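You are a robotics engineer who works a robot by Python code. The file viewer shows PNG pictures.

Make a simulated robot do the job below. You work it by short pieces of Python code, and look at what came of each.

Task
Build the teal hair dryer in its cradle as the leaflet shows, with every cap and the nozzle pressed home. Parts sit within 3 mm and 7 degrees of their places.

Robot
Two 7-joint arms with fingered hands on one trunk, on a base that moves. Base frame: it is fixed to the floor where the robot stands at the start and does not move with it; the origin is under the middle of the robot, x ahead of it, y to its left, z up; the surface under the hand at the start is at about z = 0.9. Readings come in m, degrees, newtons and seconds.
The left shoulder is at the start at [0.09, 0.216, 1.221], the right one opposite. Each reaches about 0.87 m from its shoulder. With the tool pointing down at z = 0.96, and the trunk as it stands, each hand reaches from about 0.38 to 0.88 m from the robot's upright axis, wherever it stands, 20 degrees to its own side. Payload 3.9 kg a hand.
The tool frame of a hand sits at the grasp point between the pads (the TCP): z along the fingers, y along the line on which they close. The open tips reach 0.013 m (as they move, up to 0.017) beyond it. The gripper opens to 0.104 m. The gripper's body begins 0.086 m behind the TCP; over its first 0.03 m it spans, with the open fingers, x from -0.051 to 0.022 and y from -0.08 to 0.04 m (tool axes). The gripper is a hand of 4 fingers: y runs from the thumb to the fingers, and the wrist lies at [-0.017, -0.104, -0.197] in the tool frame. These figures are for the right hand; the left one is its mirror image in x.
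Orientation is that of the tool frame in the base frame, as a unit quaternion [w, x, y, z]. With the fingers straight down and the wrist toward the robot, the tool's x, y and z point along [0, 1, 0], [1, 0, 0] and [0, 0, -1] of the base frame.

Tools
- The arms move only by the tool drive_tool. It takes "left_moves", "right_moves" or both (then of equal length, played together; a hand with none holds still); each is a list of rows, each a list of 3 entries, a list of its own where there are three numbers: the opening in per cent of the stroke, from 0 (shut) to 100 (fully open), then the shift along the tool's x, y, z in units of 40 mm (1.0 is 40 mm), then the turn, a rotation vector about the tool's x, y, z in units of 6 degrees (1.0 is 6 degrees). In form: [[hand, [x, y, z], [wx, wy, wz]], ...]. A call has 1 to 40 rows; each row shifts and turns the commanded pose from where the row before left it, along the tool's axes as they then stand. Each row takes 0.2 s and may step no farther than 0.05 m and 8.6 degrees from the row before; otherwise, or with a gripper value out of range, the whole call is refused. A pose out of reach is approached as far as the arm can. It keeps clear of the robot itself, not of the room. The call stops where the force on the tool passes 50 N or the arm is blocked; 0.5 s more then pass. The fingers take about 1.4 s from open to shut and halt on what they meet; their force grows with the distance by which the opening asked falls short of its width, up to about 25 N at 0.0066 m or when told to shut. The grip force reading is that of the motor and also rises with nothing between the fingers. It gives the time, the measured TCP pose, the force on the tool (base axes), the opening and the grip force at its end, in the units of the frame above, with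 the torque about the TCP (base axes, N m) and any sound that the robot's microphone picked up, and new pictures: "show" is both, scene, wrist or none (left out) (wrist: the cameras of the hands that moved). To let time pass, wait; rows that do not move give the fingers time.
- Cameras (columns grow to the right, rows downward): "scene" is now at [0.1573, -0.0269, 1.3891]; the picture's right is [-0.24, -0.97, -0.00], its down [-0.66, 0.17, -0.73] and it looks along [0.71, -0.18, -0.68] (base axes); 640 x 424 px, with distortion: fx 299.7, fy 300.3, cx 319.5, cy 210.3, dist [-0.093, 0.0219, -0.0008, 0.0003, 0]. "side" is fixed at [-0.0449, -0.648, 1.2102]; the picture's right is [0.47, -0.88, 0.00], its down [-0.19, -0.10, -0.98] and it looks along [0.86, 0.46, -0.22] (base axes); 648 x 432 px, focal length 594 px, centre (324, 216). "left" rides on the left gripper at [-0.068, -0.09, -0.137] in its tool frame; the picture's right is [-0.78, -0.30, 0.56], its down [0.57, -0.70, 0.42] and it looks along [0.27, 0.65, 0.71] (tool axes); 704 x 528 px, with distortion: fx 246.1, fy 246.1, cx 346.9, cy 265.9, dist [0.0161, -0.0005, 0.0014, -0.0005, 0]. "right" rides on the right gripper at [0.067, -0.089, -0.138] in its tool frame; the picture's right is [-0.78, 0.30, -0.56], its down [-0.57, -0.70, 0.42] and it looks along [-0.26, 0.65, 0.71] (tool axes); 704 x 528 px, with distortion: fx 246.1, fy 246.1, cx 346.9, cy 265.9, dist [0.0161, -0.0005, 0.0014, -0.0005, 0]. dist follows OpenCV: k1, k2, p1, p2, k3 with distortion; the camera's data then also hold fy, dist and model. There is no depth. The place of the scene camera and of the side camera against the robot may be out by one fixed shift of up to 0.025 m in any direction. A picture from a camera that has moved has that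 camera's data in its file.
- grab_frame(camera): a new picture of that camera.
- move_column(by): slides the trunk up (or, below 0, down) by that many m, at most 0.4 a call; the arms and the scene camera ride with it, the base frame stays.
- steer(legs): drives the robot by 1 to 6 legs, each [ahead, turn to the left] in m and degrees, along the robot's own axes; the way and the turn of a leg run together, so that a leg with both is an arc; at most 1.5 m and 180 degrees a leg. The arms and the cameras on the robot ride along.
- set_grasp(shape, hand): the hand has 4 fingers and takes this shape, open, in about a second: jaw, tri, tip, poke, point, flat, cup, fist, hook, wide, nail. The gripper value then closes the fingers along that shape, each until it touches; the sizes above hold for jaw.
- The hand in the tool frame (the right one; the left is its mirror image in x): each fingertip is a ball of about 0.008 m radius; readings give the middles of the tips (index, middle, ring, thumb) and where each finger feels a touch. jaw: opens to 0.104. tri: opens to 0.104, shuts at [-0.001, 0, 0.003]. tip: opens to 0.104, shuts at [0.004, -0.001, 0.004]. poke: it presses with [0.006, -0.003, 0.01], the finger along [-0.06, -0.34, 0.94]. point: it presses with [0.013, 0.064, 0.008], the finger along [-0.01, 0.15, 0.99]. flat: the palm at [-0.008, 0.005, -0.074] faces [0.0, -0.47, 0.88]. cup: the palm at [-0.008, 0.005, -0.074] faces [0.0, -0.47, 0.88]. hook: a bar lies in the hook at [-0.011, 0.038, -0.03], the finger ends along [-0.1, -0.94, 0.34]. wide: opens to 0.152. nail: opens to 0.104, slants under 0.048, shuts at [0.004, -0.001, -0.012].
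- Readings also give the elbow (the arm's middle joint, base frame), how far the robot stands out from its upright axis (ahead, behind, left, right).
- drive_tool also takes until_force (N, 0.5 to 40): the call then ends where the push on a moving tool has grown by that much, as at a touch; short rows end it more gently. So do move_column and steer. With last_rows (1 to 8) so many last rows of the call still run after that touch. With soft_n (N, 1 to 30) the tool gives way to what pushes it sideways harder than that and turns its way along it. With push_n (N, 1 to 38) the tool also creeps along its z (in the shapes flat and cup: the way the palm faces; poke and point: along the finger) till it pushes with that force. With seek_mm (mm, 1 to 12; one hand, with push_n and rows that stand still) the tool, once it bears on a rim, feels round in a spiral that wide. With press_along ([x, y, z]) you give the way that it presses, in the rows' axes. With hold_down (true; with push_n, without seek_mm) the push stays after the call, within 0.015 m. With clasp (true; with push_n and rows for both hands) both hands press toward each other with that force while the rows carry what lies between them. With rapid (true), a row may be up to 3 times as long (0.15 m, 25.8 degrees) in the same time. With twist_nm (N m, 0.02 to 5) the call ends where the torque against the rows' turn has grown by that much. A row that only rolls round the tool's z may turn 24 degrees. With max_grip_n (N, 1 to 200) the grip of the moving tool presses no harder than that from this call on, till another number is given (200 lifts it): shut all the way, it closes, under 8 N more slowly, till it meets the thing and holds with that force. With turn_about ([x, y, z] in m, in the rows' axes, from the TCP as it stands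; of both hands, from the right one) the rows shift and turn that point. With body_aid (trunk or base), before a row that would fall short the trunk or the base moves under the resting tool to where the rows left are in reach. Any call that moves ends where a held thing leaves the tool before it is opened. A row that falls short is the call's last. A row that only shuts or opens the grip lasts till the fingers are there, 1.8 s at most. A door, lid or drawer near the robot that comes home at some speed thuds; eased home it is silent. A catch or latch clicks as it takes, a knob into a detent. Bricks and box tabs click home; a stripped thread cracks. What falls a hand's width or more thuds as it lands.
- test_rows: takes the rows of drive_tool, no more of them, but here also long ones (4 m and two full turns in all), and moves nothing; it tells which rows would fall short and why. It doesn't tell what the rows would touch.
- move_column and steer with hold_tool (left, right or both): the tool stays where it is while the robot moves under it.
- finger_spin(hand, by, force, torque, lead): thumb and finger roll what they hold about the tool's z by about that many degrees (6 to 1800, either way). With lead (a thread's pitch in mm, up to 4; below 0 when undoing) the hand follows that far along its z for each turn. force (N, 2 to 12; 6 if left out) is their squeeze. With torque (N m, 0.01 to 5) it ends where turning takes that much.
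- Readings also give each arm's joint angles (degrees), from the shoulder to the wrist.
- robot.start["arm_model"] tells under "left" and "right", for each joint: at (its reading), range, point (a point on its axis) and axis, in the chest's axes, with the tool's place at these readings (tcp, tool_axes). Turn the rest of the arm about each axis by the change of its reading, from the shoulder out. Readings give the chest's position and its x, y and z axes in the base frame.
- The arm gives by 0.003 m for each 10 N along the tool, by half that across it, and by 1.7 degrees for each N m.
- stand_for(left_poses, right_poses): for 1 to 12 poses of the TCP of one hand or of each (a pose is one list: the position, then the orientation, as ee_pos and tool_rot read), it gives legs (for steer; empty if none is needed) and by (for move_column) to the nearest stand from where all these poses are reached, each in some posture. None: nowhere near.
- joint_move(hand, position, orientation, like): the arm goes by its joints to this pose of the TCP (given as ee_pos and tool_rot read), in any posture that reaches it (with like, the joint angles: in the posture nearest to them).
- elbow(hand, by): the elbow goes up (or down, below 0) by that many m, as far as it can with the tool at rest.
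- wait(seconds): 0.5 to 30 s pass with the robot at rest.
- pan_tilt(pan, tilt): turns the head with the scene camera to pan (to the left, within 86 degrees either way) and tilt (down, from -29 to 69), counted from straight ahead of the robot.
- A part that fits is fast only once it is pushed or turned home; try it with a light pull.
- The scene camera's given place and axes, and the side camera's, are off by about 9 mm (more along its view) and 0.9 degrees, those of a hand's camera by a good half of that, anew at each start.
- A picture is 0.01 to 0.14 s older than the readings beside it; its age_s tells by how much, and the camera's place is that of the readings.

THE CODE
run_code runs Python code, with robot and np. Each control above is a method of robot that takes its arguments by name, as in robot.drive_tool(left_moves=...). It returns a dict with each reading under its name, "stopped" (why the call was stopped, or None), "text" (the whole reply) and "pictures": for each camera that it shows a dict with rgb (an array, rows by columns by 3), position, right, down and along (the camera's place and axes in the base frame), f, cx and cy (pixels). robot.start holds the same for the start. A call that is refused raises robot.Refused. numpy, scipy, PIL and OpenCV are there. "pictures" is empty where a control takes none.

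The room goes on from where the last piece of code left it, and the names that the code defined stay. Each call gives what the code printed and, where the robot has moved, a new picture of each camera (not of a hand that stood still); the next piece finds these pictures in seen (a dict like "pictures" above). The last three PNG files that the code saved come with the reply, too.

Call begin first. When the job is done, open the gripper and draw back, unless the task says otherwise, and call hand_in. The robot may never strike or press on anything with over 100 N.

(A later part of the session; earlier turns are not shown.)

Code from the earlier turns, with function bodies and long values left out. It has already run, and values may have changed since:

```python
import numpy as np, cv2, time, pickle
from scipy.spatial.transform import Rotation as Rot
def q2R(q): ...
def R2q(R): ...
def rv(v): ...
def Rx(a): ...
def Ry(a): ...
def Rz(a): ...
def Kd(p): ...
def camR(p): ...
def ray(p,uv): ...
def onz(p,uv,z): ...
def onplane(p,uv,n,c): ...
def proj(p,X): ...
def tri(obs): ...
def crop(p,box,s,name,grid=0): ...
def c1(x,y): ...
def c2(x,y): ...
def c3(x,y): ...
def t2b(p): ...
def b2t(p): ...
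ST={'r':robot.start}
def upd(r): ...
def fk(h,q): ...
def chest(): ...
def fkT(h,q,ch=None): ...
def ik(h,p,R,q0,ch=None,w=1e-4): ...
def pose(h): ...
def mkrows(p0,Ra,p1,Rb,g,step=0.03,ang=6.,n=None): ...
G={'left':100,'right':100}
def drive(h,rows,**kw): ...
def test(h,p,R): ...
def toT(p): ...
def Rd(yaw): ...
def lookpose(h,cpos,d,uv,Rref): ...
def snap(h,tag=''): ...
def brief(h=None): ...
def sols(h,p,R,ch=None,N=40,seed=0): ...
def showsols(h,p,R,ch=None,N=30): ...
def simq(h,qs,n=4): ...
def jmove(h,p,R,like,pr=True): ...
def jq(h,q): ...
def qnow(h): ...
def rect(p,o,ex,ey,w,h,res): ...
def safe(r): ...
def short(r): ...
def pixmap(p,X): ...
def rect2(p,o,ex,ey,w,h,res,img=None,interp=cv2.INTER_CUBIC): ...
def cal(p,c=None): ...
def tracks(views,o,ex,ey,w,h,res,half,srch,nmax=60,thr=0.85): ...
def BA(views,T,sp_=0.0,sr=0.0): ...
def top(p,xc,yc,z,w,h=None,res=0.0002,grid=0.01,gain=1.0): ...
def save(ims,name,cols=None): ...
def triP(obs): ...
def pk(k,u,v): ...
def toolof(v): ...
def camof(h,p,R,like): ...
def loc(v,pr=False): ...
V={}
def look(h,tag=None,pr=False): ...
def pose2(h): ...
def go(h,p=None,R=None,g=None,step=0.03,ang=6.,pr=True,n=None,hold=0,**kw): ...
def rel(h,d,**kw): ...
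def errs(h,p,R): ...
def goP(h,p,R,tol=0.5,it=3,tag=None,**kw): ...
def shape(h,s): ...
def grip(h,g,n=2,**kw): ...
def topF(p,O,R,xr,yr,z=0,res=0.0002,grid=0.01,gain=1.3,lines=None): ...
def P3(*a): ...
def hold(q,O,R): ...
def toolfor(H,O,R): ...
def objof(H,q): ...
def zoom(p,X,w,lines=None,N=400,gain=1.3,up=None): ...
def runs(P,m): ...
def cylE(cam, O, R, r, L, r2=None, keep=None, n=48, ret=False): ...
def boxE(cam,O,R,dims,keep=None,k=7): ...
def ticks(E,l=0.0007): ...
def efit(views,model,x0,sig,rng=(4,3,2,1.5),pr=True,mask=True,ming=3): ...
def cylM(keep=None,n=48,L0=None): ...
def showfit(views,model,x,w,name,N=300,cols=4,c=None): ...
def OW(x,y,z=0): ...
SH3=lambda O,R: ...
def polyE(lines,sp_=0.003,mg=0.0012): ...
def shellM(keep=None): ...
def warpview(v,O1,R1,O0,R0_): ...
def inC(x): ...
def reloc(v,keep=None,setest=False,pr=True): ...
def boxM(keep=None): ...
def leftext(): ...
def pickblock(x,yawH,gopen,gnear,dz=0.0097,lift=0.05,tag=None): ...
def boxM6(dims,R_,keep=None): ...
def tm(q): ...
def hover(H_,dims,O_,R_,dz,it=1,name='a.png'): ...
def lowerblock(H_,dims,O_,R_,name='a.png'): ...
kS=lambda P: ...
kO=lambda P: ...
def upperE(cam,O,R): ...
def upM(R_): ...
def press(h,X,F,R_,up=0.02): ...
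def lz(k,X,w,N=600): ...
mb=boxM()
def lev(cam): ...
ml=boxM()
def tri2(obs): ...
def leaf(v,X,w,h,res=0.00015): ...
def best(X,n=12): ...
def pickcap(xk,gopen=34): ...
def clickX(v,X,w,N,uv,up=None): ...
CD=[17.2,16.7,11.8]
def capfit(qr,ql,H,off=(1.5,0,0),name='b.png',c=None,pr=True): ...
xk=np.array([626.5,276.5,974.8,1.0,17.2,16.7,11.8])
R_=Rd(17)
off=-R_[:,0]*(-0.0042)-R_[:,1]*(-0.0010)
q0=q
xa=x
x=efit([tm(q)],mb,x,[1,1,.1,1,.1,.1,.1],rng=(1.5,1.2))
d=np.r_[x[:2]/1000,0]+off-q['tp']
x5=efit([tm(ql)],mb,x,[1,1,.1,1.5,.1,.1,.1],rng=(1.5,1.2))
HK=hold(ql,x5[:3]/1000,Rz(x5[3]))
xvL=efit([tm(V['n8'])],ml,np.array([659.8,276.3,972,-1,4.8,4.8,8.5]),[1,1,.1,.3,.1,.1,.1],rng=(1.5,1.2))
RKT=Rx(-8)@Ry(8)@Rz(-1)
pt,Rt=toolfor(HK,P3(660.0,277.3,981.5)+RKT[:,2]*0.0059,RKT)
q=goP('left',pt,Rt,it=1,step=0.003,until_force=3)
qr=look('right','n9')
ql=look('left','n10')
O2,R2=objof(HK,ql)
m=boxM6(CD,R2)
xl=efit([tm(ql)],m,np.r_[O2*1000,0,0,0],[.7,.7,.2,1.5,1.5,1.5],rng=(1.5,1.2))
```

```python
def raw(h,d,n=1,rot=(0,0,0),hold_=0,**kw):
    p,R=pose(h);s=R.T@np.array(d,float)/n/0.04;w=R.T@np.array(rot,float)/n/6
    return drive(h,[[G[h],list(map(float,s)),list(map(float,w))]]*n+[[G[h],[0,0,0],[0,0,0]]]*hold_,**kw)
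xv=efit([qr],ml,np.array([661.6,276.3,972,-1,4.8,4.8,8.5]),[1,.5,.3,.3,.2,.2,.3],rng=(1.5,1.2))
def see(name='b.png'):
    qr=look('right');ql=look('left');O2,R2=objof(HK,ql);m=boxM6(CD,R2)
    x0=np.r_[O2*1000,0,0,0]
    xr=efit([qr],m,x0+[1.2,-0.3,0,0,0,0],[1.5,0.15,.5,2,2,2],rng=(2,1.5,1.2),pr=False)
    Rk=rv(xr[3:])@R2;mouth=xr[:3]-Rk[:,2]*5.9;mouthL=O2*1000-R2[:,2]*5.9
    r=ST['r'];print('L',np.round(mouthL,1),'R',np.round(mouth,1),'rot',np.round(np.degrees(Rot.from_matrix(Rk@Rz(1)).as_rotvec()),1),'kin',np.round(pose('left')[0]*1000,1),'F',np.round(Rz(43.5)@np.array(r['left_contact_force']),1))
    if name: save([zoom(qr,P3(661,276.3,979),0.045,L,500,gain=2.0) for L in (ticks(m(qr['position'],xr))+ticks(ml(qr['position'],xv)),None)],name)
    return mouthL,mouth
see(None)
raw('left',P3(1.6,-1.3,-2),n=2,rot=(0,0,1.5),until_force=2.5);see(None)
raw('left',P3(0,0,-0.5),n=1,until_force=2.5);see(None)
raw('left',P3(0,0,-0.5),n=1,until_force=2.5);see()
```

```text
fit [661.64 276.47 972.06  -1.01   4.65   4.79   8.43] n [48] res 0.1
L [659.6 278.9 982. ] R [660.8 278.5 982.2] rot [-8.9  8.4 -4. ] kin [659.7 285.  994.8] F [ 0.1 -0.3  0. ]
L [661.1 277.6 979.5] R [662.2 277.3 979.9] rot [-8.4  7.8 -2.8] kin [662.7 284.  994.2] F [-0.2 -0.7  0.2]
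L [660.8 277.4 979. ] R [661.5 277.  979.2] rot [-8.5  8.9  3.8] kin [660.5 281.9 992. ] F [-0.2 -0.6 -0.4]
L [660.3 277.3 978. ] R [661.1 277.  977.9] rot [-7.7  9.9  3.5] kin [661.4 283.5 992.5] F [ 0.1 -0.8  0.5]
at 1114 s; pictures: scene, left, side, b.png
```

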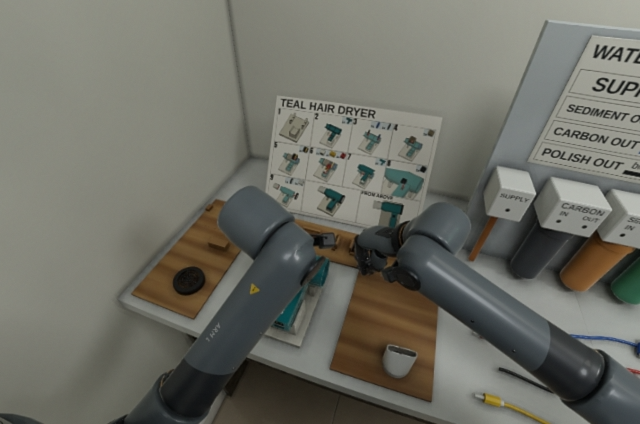

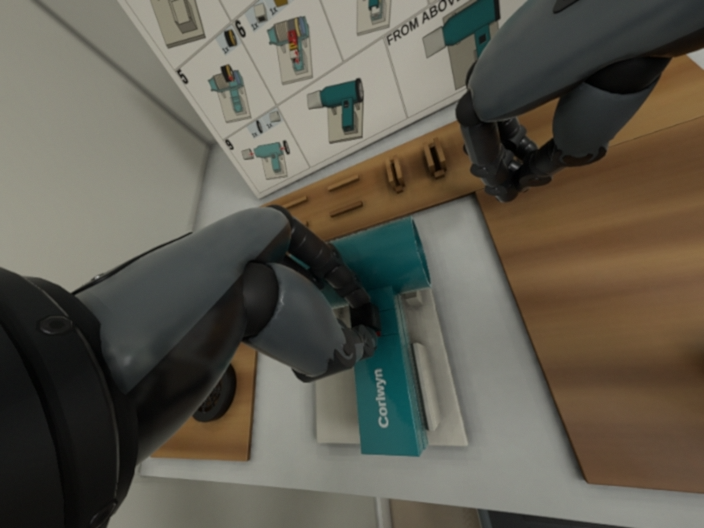

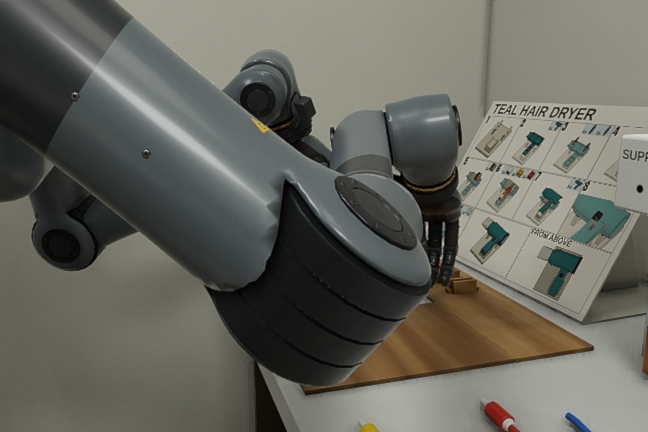

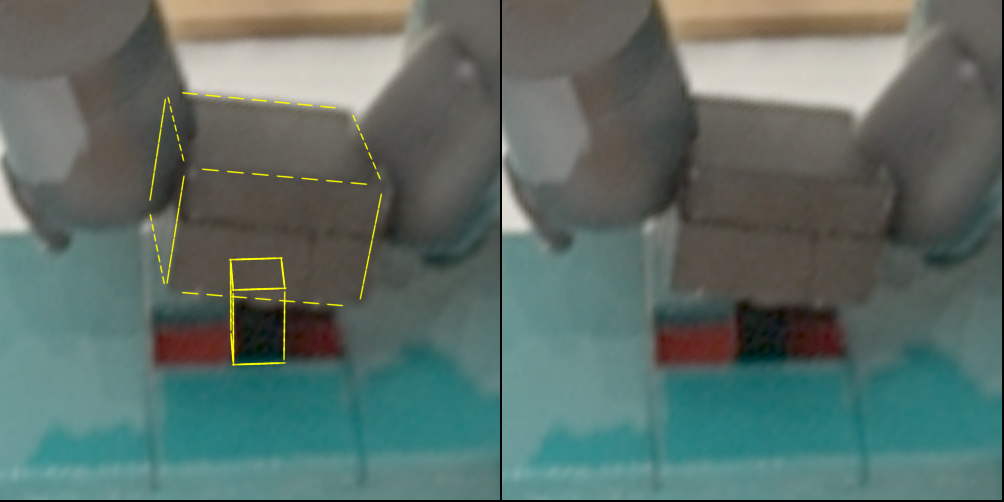

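```python
qr=look('right','n11');ql=look('left','n12')
O2,R2=objof(HK,ql);m=boxM6(CD,R2);x0=np.r_[O2*1000,0,0,0]
print(np.round(np.degrees(Rot.from_matrix(R2@Rz(1)).as_rotvec()),1),ST['r']['left_touch'],ST['r']['left_fingertips'])
c=P3(661,277,982)
save([zoom(qr,c,0.032,L,700,gain=2.0) for L in (ticks(m(qr['position'],x0+[1.3,0,0,0,0,0])),None)],'a.png')
save([zoom(ql,c,0.04,L,700,gain=2.2) for L in (ticks(m(ql['position'],x0)),None)],'b.png')
```

```text
[-8.   7.8  0.7] [[-0.0059, 0.0081, 0.0039], None, None, [-0.0021, -0.0093, 0.0035]] [[-0.0082, 0.012, 0.0038], [0.0105, -0.0019, -0.057], [0.0298, -0.0039, -0.0633], [-0.0004, -0.016, 0.0029]]
at 1114 s; pictures: a.png, b.png
```

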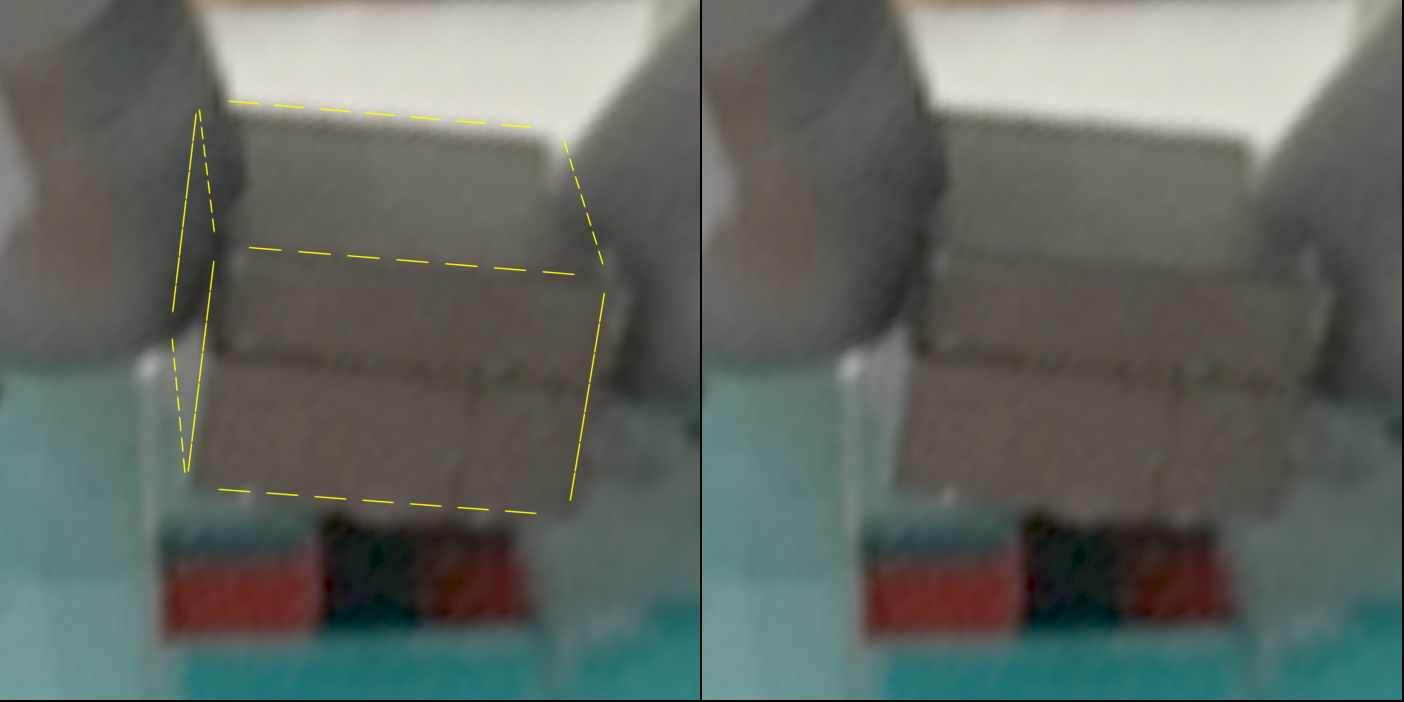

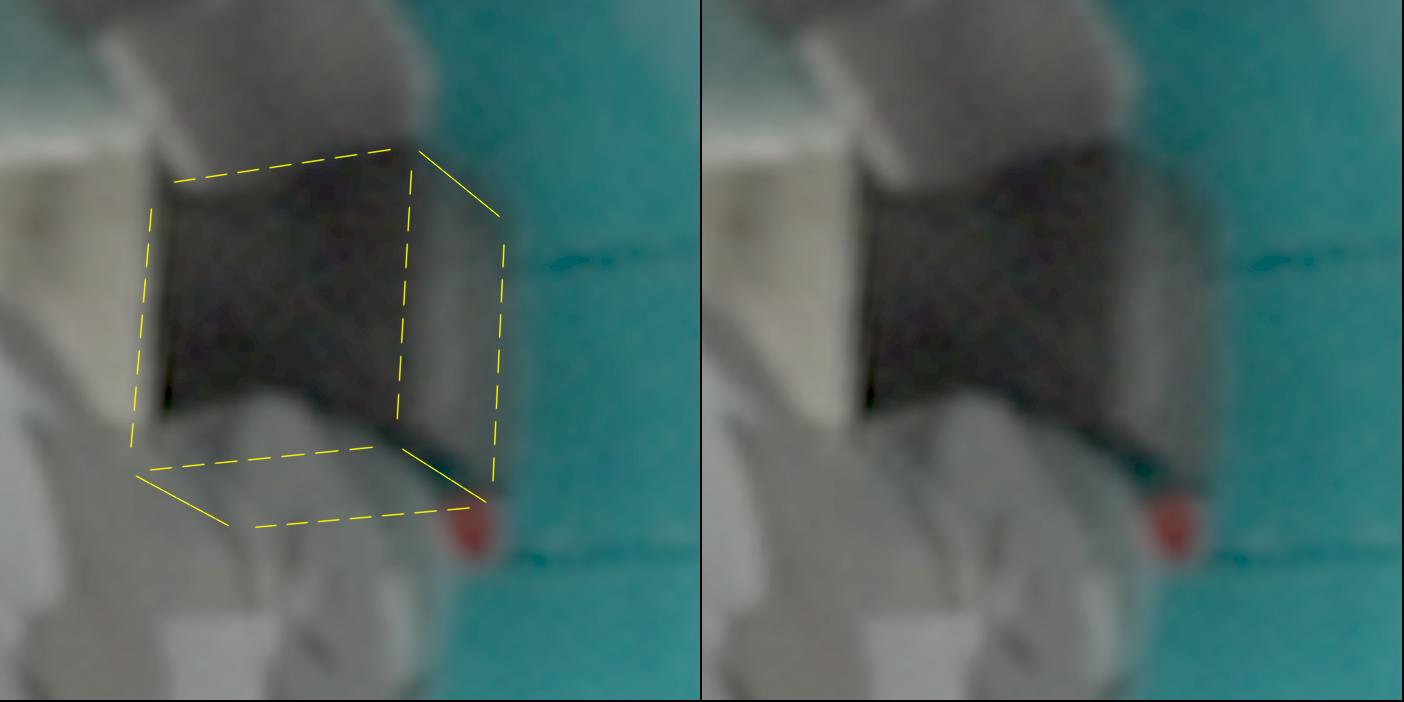

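```python
HK=hold(ql,O2+P3(0,-0.8,0),Rz(3.5)@R2)
def see(name='b.png'):
    qr=look('right');ql=look('left');O2,R2=objof(HK,ql);m=boxM6(CD,R2)
    x0=np.r_[O2*1000,0,0,0];mouthL=O2*1000-R2[:,2]*5.9
    r=ST['r'];print('L',np.round(mouthL,1),'rot',np.round(np.degrees(Rot.from_matrix(R2@Rz(1)).as_rotvec()),1),'F',np.round(Rz(43.5)@np.array(r['left_contact_force']),1),[np.round(np.array(t)*1000,1) for t in (r.get('left_touch') or []) if t],[l for l in r['text'].split('\n') if 'heard' in l])
    if name: save([zoom(qr,P3(661,276.3,979),0.04,L,450,gain=2.0) for L in (ticks(m(qr['position'],x0+[1.3,0,0,0,0,0]))+ticks(ml(qr['position'],xv)),None)]+[zoom(ql,O2,0.05,ticks(m(ql['position'],x0)),450,gain=2.0)],name)
    return mouthL
raw('left',P3(1.4,0.9,0),n=3,rot=(0,0,-3.7),until_force=2.5);mL_=see(None)
d=np.array([661.3,277.4])-mL_[:2];print(d)
if np.abs(d).max()>0.3: raw('left',P3(d[0],d[1],0),n=1);see(None)
r=raw('left',P3(0,0,-2.5),n=5,until_force=1.8);print(r['stopped']);see()
```

```text
L [661.8 277.  978.4] rot [-8.3  7.7  0.8] F [0.1 0.3 0.2] [array([-6.5,  7.8,  4.5]), array([-0.7, -9.5,  3.2])] []
[-0.536  0.441]
L [661.6 277.1 978.3] rot [-8.2  7.7  0.8] F [0.4 0.6 0.3] [array([-6.1,  7.6,  4.4]), array([-0.4, -9.3,  3.2])] []
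None
L [660.8 277.6 976.2] rot [-8.2  7.7  0.7] F [-0.4  0.1  1.8] [array([-6.3,  7.5,  3.9]), array([-1.2, -8.7,  3.5])] []
at 1116 s; pictures: scene, left, side, b.png
```

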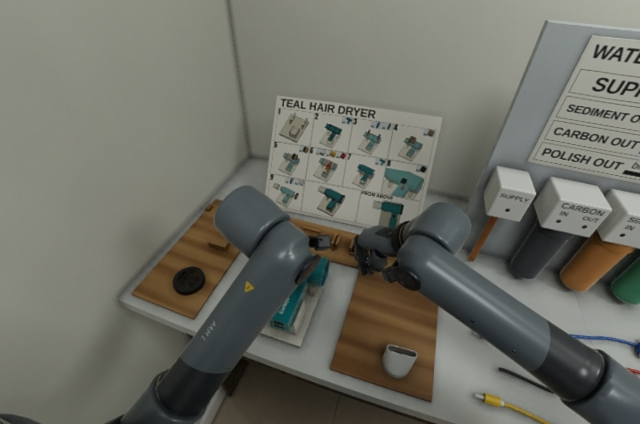

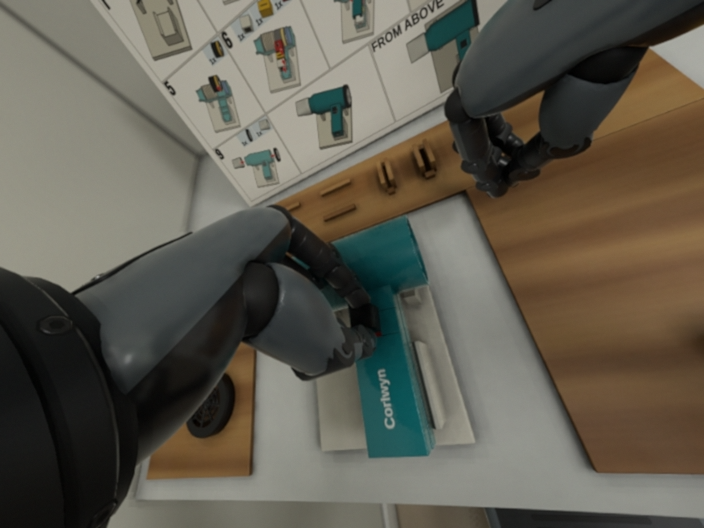

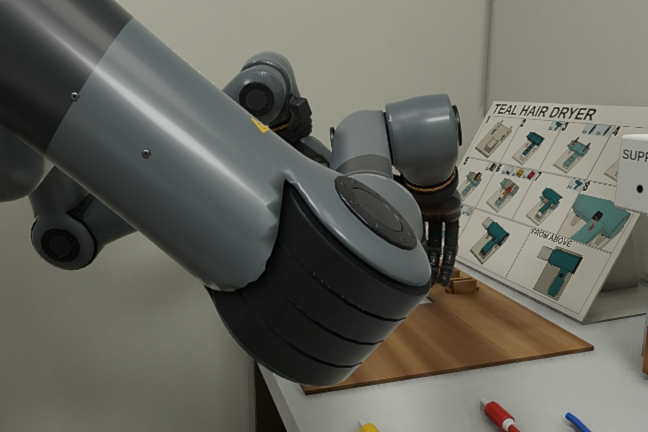

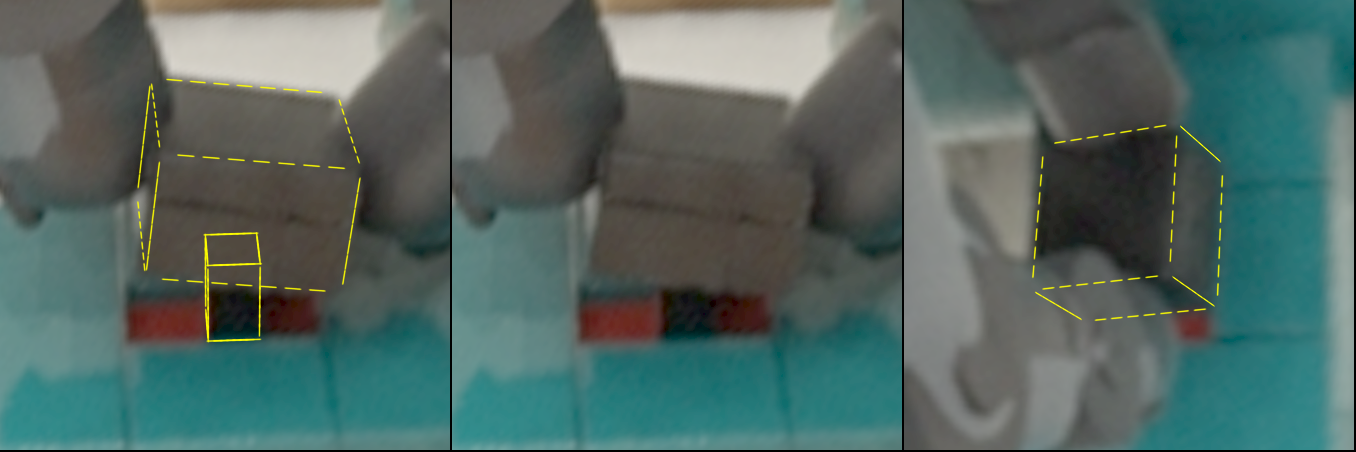

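```python
r=raw('left',P3(-0.7,-1.3,-0.4),n=6,hold_=2);see(None)
r=raw('left',P3(0,0,-0.8),n=2,hold_=2);see()
```

```text
L [660.3 276.6 976.4] rot [-8.2  7.7  0.8] F [0.8 1.5 1.4] [array([-5.7,  7.9,  3.8]), array([-1.7, -9.2,  3.1])] []
L [660.2 276.2 975.9] rot [-8.3  7.7  0.8] F [0.4 1.2 3.3] [array([-6.6,  6.9,  4. ]), array([-1.9, -9.2,  2.9])] []
at 1119 s; pictures: scene, side, b.png
```

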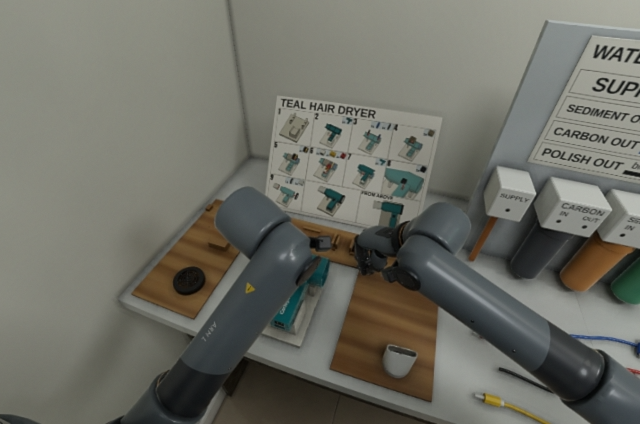

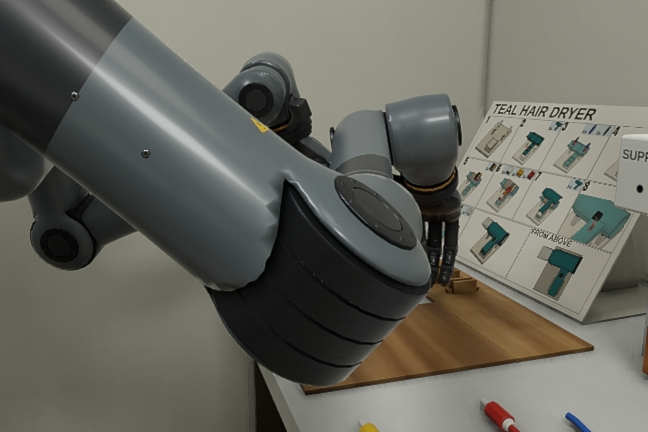

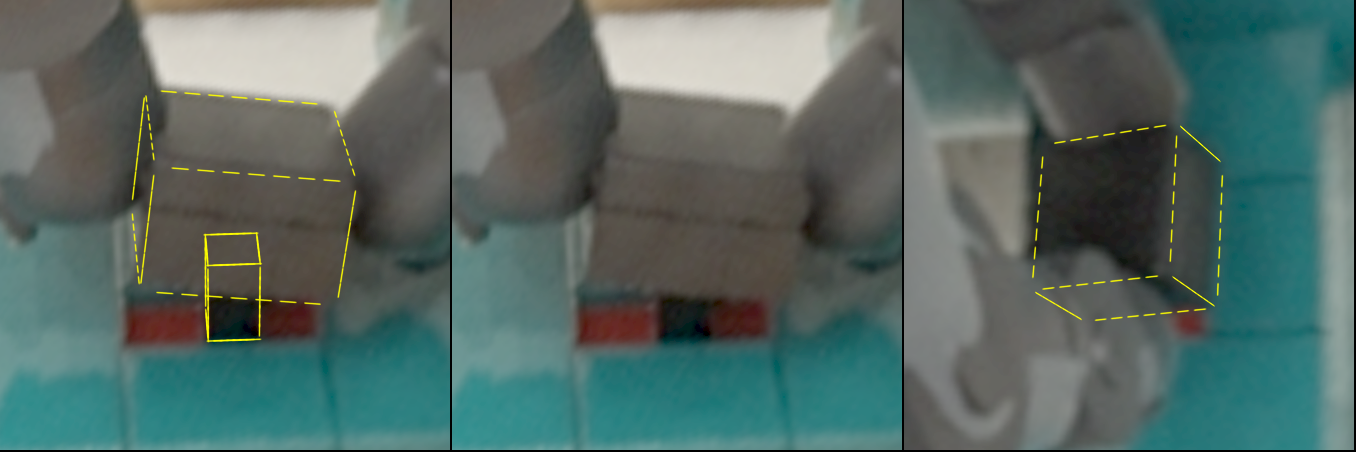

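```python
r=raw('left',P3(0,0,0.5),n=1);
r=raw('left',P3(-0.4,-1.0,0),n=5,hold_=2);see('a.png')
r=raw('left',P3(0,0,-0.7),n=2,hold_=2);see()
```

```text
L [660.2 274.7 975.6] rot [-8.2  7.8  0.8] F [ 0.1 -0.5  0.3] [array([-6.9,  7.9,  2.9]), array([-2.5, -8.7,  3.5])] []
L [660.1 274.9 974.6] rot [-8.2  7.8  0.8] F [-0.6 -0.1 -0.1] [array([-6.3,  8.2,  3.6]), array([-2.1, -8.7,  2.9])] []
at 1122 s; pictures: scene, side, a.png, b.png
```

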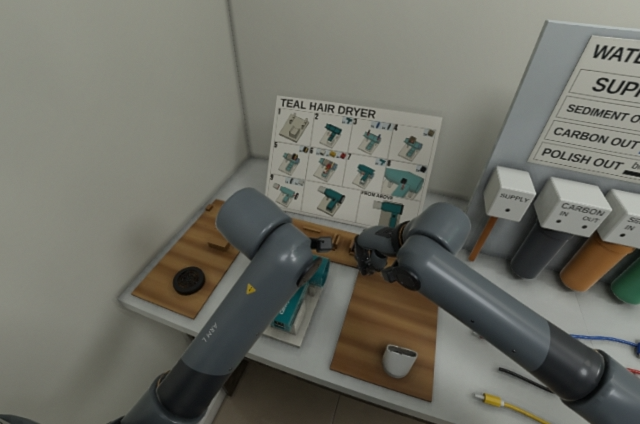

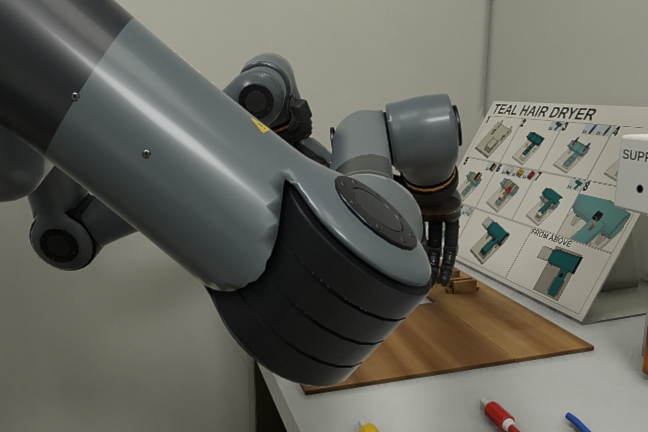

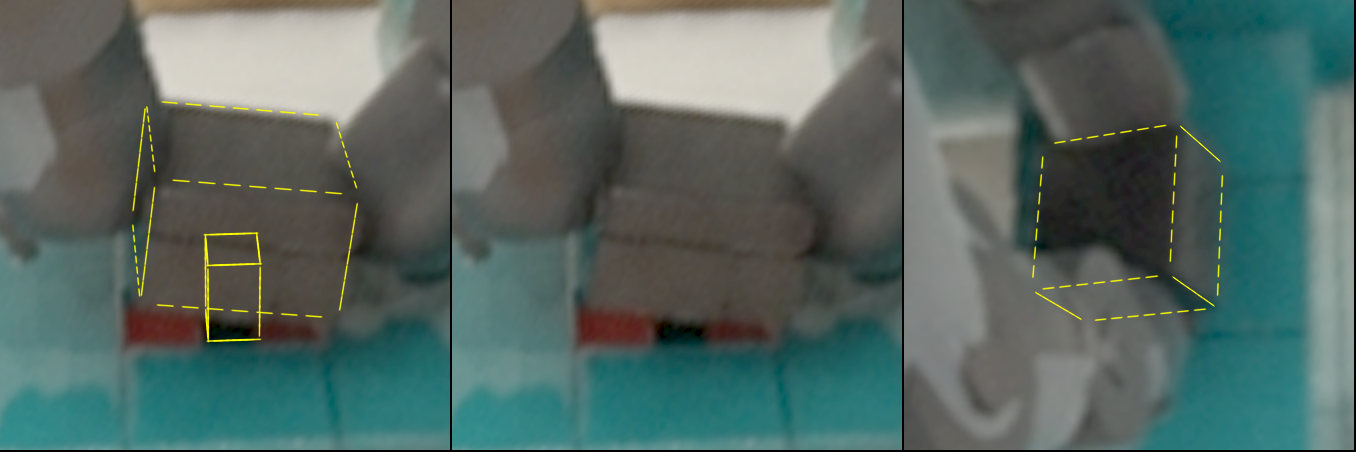

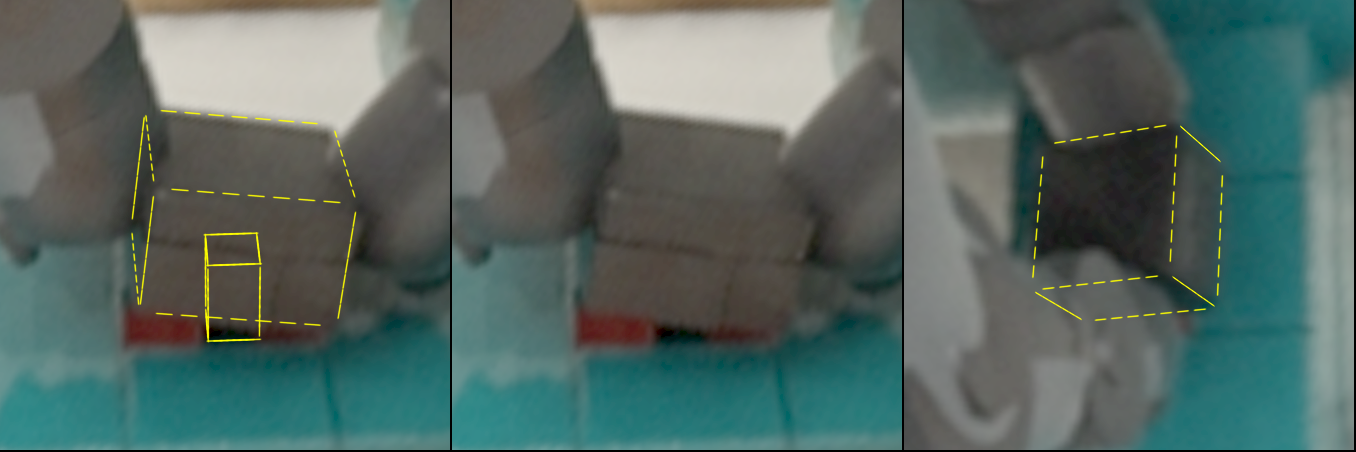

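```python
piv=[float(v) for v in HK[0]-HK[1][:,2]*0.005]
for k in range(2):
    r=raw('left',P3(0,0,-0.8),n=6,rot=(4.1,-3.9,0),hold_=2,turn_about=piv);see('a.png' if k else None)
r=raw('left',P3(0,0,-3),n=6,until_force=2.5);print(r['stopped']);see()
```

```text
L [660.5 274.1 975. ] rot [-4.1  3.9  0.9] F [0.  0.  0.8] [array([-5.9,  8.2,  4.2]), array([-1.6, -8.8,  3.3])] []
L [660.2 275.4 973.5] rot [-0.3 -0.1  0.8] F [-0.2 -0.8 -0.3] [array([-5.4,  7.6,  3.6]), array([-2.2, -8.6,  2.5])] []
None
L [659.9 274.9 970.5] rot [-0.4 -0.1  0.8] F [-0.9 -0.5  0.5] [array([-6.5,  8.4,  4.7]), array([-1.8, -9. ,  2.8])] []
at 1127 s; pictures: scene, left, side, a.png, b.png
```

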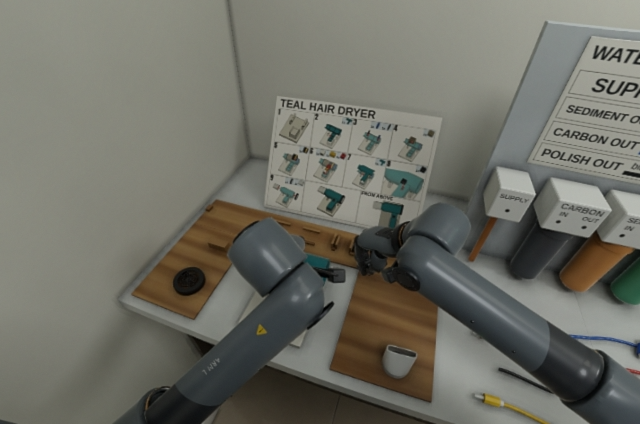

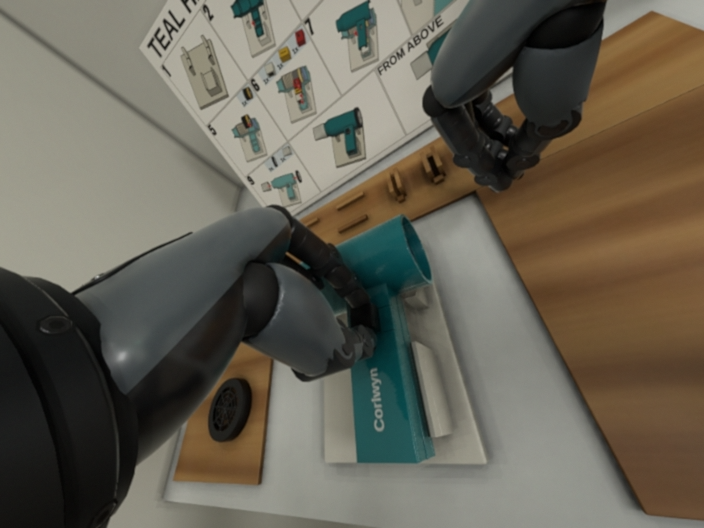

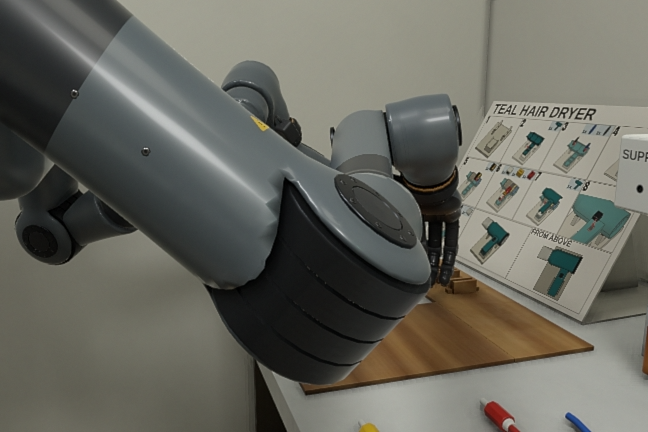

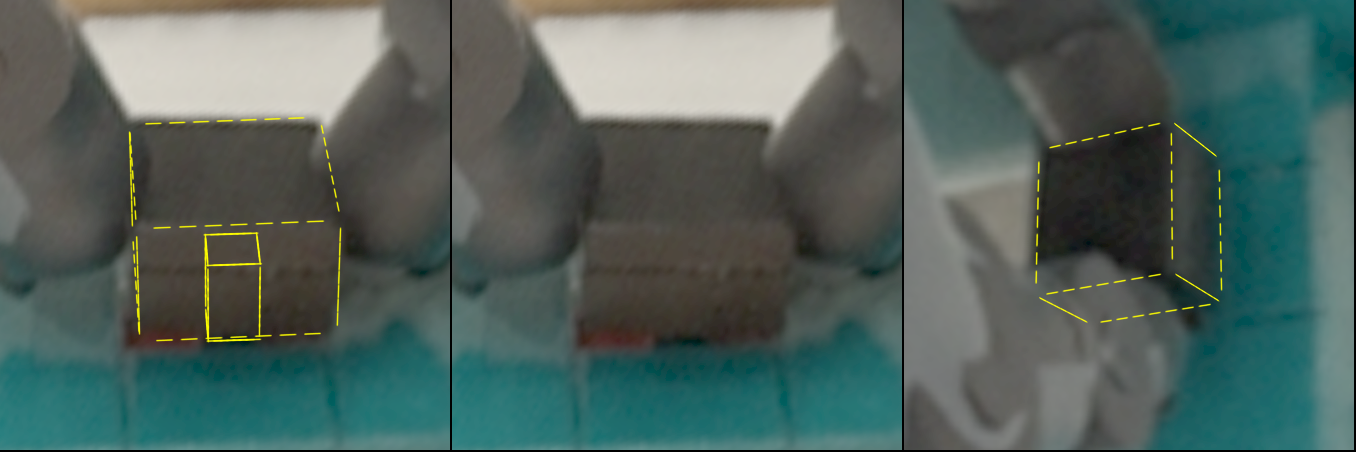

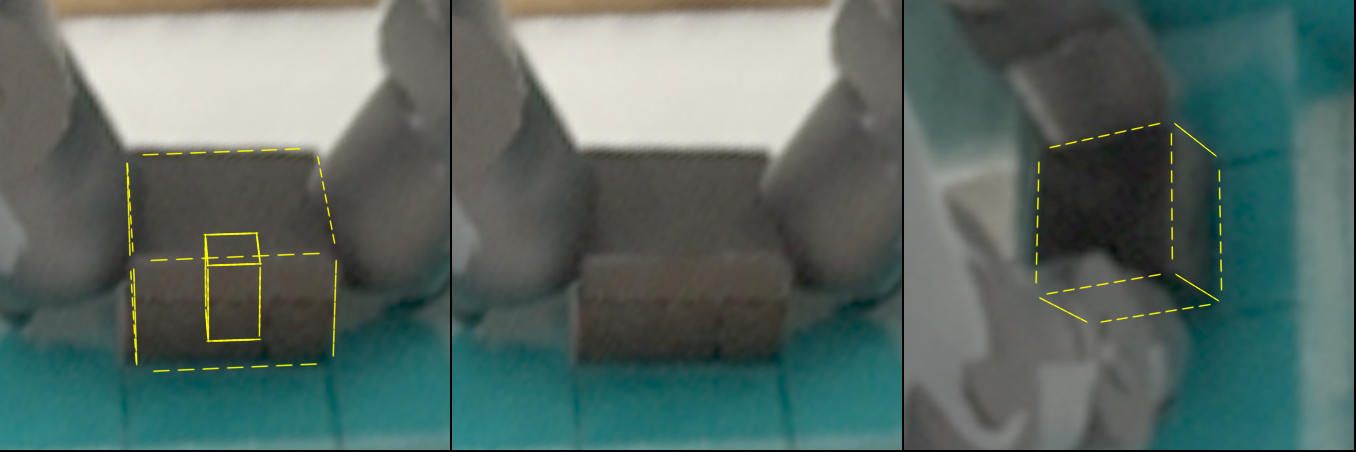

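```python
r=raw('left',P3(-0.8,0.3,0),n=3,hold_=2);see(None)
r=raw('left',P3(0,0,-3),n=6,until_force=3);print(r['stopped']);see('a.png')
G['left']=24;drive('left',[[g,[0,0,0],[0,0,0]] for g in [14,16,18,20,22,24,24]]);see(None)
rel('left',P3(0,0,25),step=0.005,pr=False)
qr=look('right','n13');ql=look('left','n14')
xk=efit([qr,tm(ql)],mb,np.array([660,275.5,975,-1,17.3,16.8,11.8]),[2,2,1,3,.2,.2,.2],rng=(2,1.5,1.2))
showfit([qr,ql],mb,xk,0.05,'b.png',N=500,cols=2)
```

```text
L [658.9 275.4 970.6] rot [-0.4 -0.1  0.8] F [-0.  -0.3  0.5] [array([-6.3,  8.7,  4.2]), array([-2.1, -8.5,  2.8])] []
stopped in row 6 (left hand): the force on the tool changed by as much as was asked; the commanded pose now lies on the row's line, as far along as the tool got
L [659.4 275.4 969.3] rot [-0.4 -0.1  0.8] F [-0.4 -0.1  1.4] [array([-7.1,  9.5,  4.8]), array([-2.5, -9.4,  3.6])] []
L [659.4 275.4 969.1] rot [-0.4 -0.   0.8] F [-0.6  0.7  0.8] [array([-13.3,  22.1,  13. ])] []
fit [660.37 275.77 974.7   -0.59  17.43  17.02  11.86] n [56, 28] res 0.32
at 1133 s; pictures: scene, left, side, a.png, b.png
```

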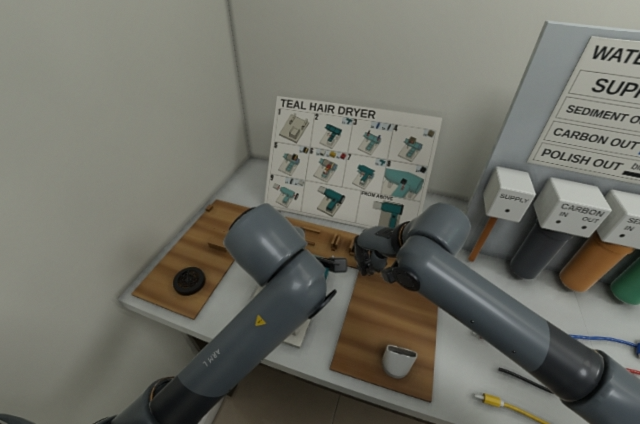

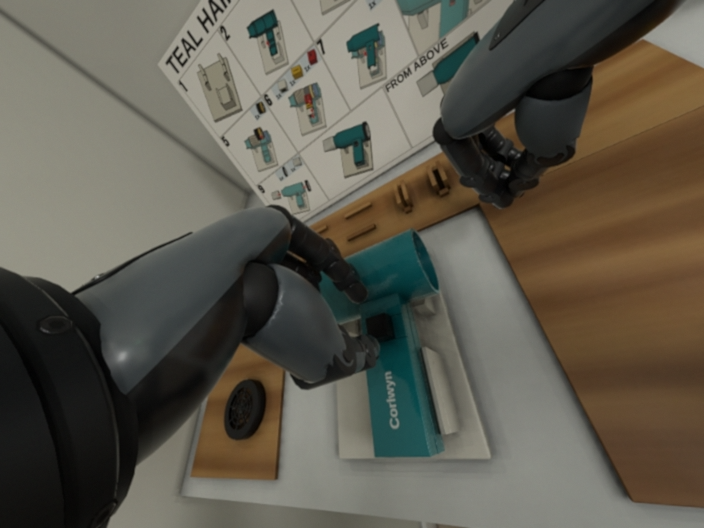

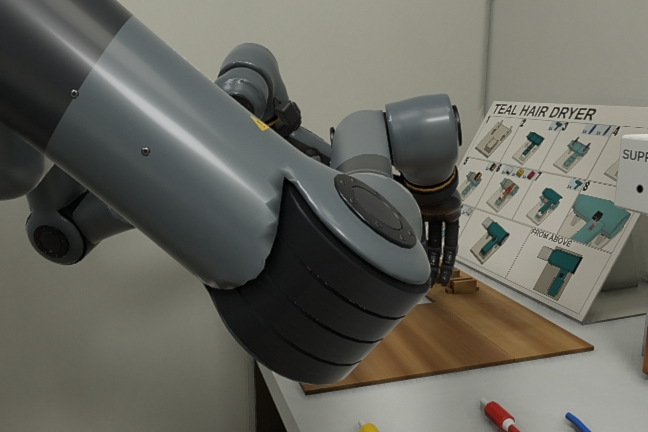

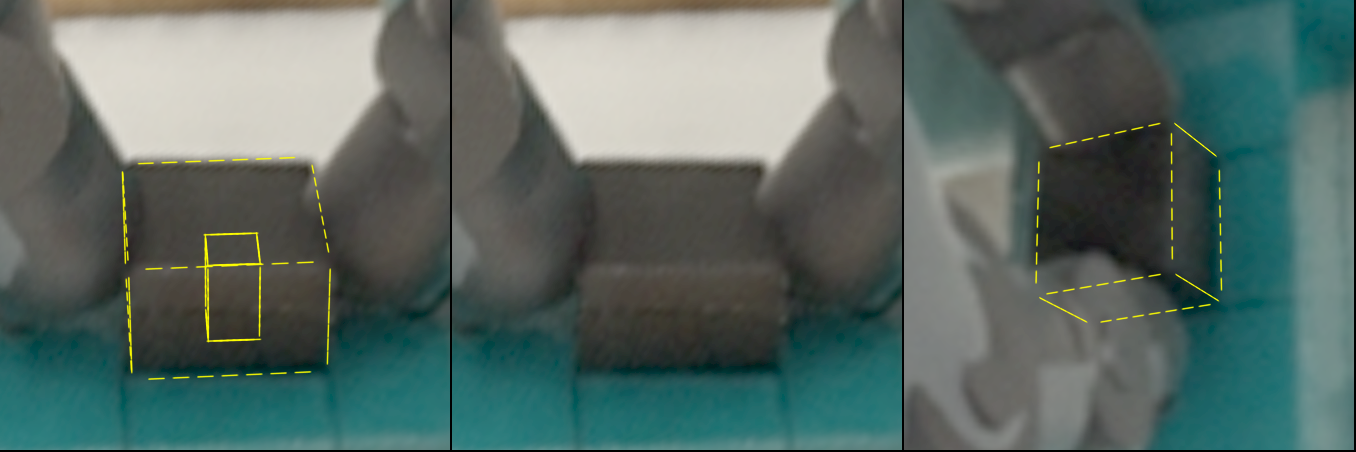

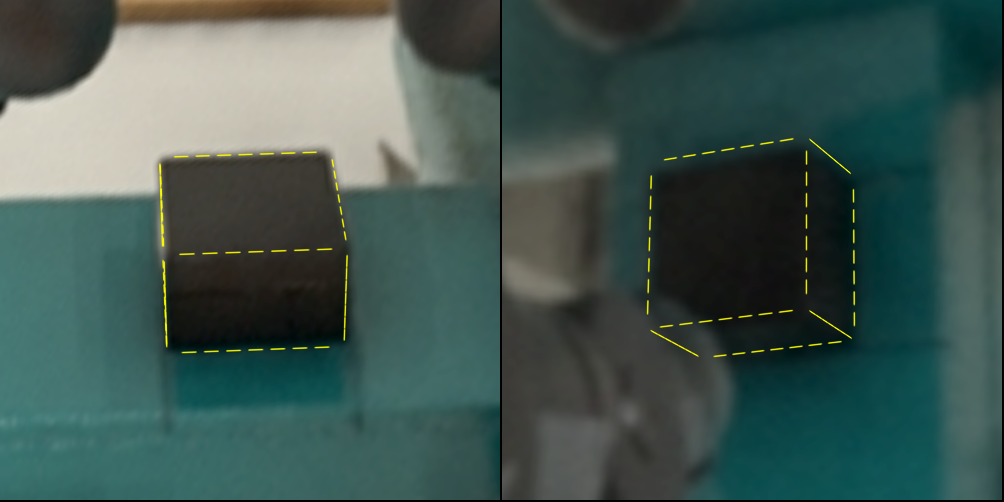

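```python
go('left',P3(661,281,1035),Rd(10),step=0.01,pr=False)
shape('left','poke');print(ST['r']['left_fingertips'],G)
R_=Rd(10);tipP=np.array([-0.006,-0.003,0.010])
ft=np.array(ST['r']['left_fingertips'][0]);print(ft)
pt=P3(659.6,275.8,980.8)-R_@tipP
q=goP('left',pt+[0,0,0.012],R_,it=2,step=0.008)
qr=look('right')
save([zoom(v,P3(660,276,985),0.06,None,500,gain=1.8) for v in (qr,q)],'b.png')
```

```text
[[-0.0071, 0.0051, 0.0036], [0.011, -0.0032, -0.0436], [0.0301, -0.0071, -0.0516], [-0.0103, 0.0009, -0.0372]] {'left': 100, 'right': 0}
[-0.0071  0.0051  0.0036]
left at [ 661.1  282.  1003.4] err [ 0.5  0.2 -0.6] [-0.23 -0.16 -0.32] it 1 n 141 F [0.7 0.7 0. ] w 0.0002 elb [0.3  0.41 1.  ]
at 1138 s; pictures: scene, left, side, b.png
```

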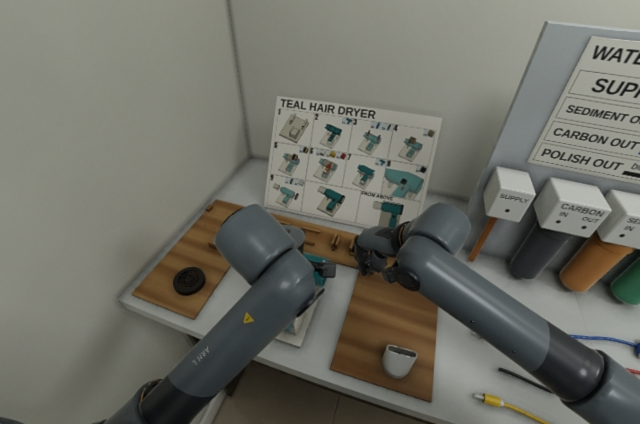

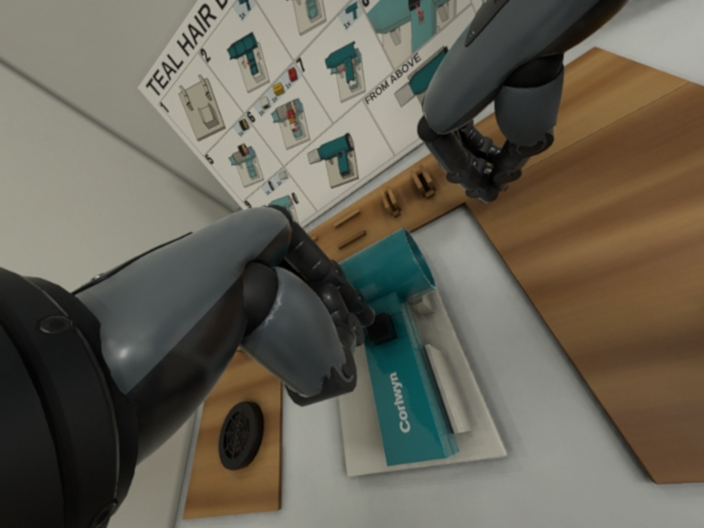

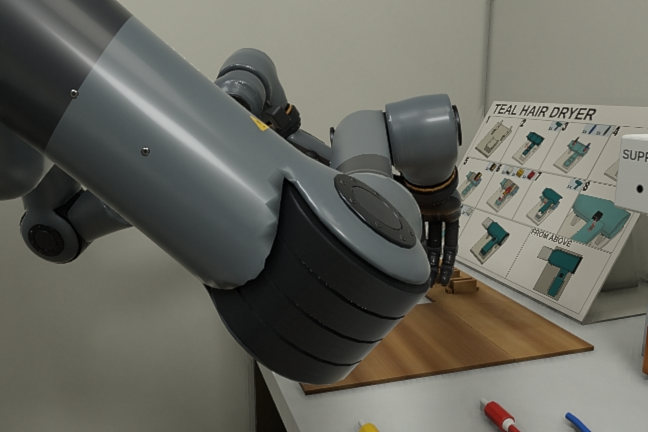

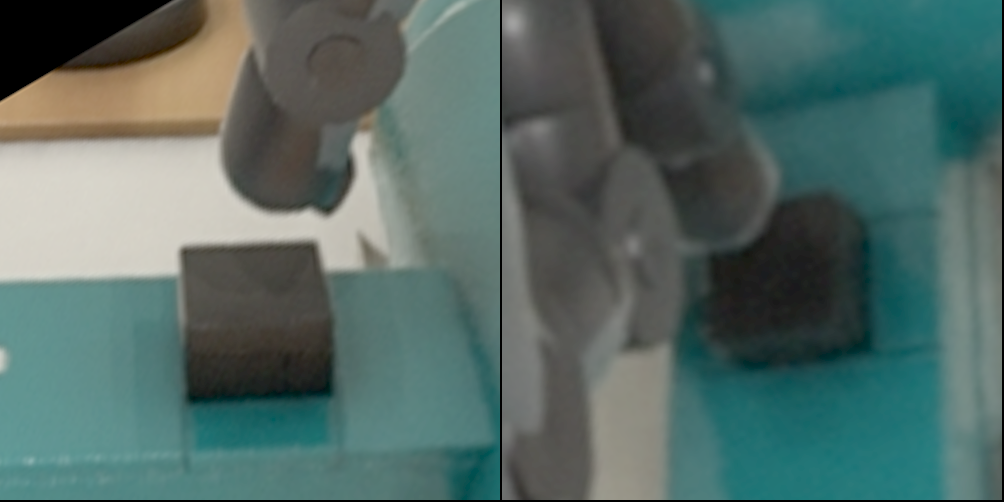

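```python
raw('left',P3(-6,0,-5),n=3,until_force=3)
r=raw('left',P3(0,0,-16),n=16,until_force=12);brief('left')
ql=look('left');qr=look('right');print(ql['tp'],[l for l in r['text'].split('\n') if 'heard' in l or 'force' in l or 'touch' in l])
save([zoom(v,P3(660,276,982),0.06,None,500,gain=1.8) for v in (qr,ql)],'b.png')
```

```text
left p [0.6555 0.2801 0.9938] y [0.984 0.18  0.008] z [ 0.008 -0.001 -1.   ] F [1.  1.2 4.1] M [-0.06 -0.1   0.02] w 0.0002 g 0.1 elb [0.29 0.41 1.  ] q [ -2  19 -28 137  -9 -97  39]
  >> stopped in row 13 (left hand): the force on the tool changed by as much as was asked; the commanded pose now lies on the row's line, as far along as the tool got ['left_touch: [[-0.011, 0.0031, 0.0127], -, -, -]', 'heard: snap', "stopped in row 13 (left hand): the force on the tool changed by as much as was asked; the commanded pose now lies on the row's line, as far along as the tool got"]
[0.6556 0.2813 0.9935] ['left_contact_force: [1.5, 0.2, 4.1]', 'left_finger_force: 0.1', 'left_touch: [[-0.011, 0.0031, 0.0127], -, -, -]', 'right_contact_force: [0.7, 1.3, -0.2]', 'right_finger_force: 24.8', 'heard: snap', "stopped in row 13 (left hand): the force on the tool changed by as much as was asked; the commanded pose now lies on the row's line, as far along as the tool got"]
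at 1142 s; pictures: scene, left, side, b.png
```

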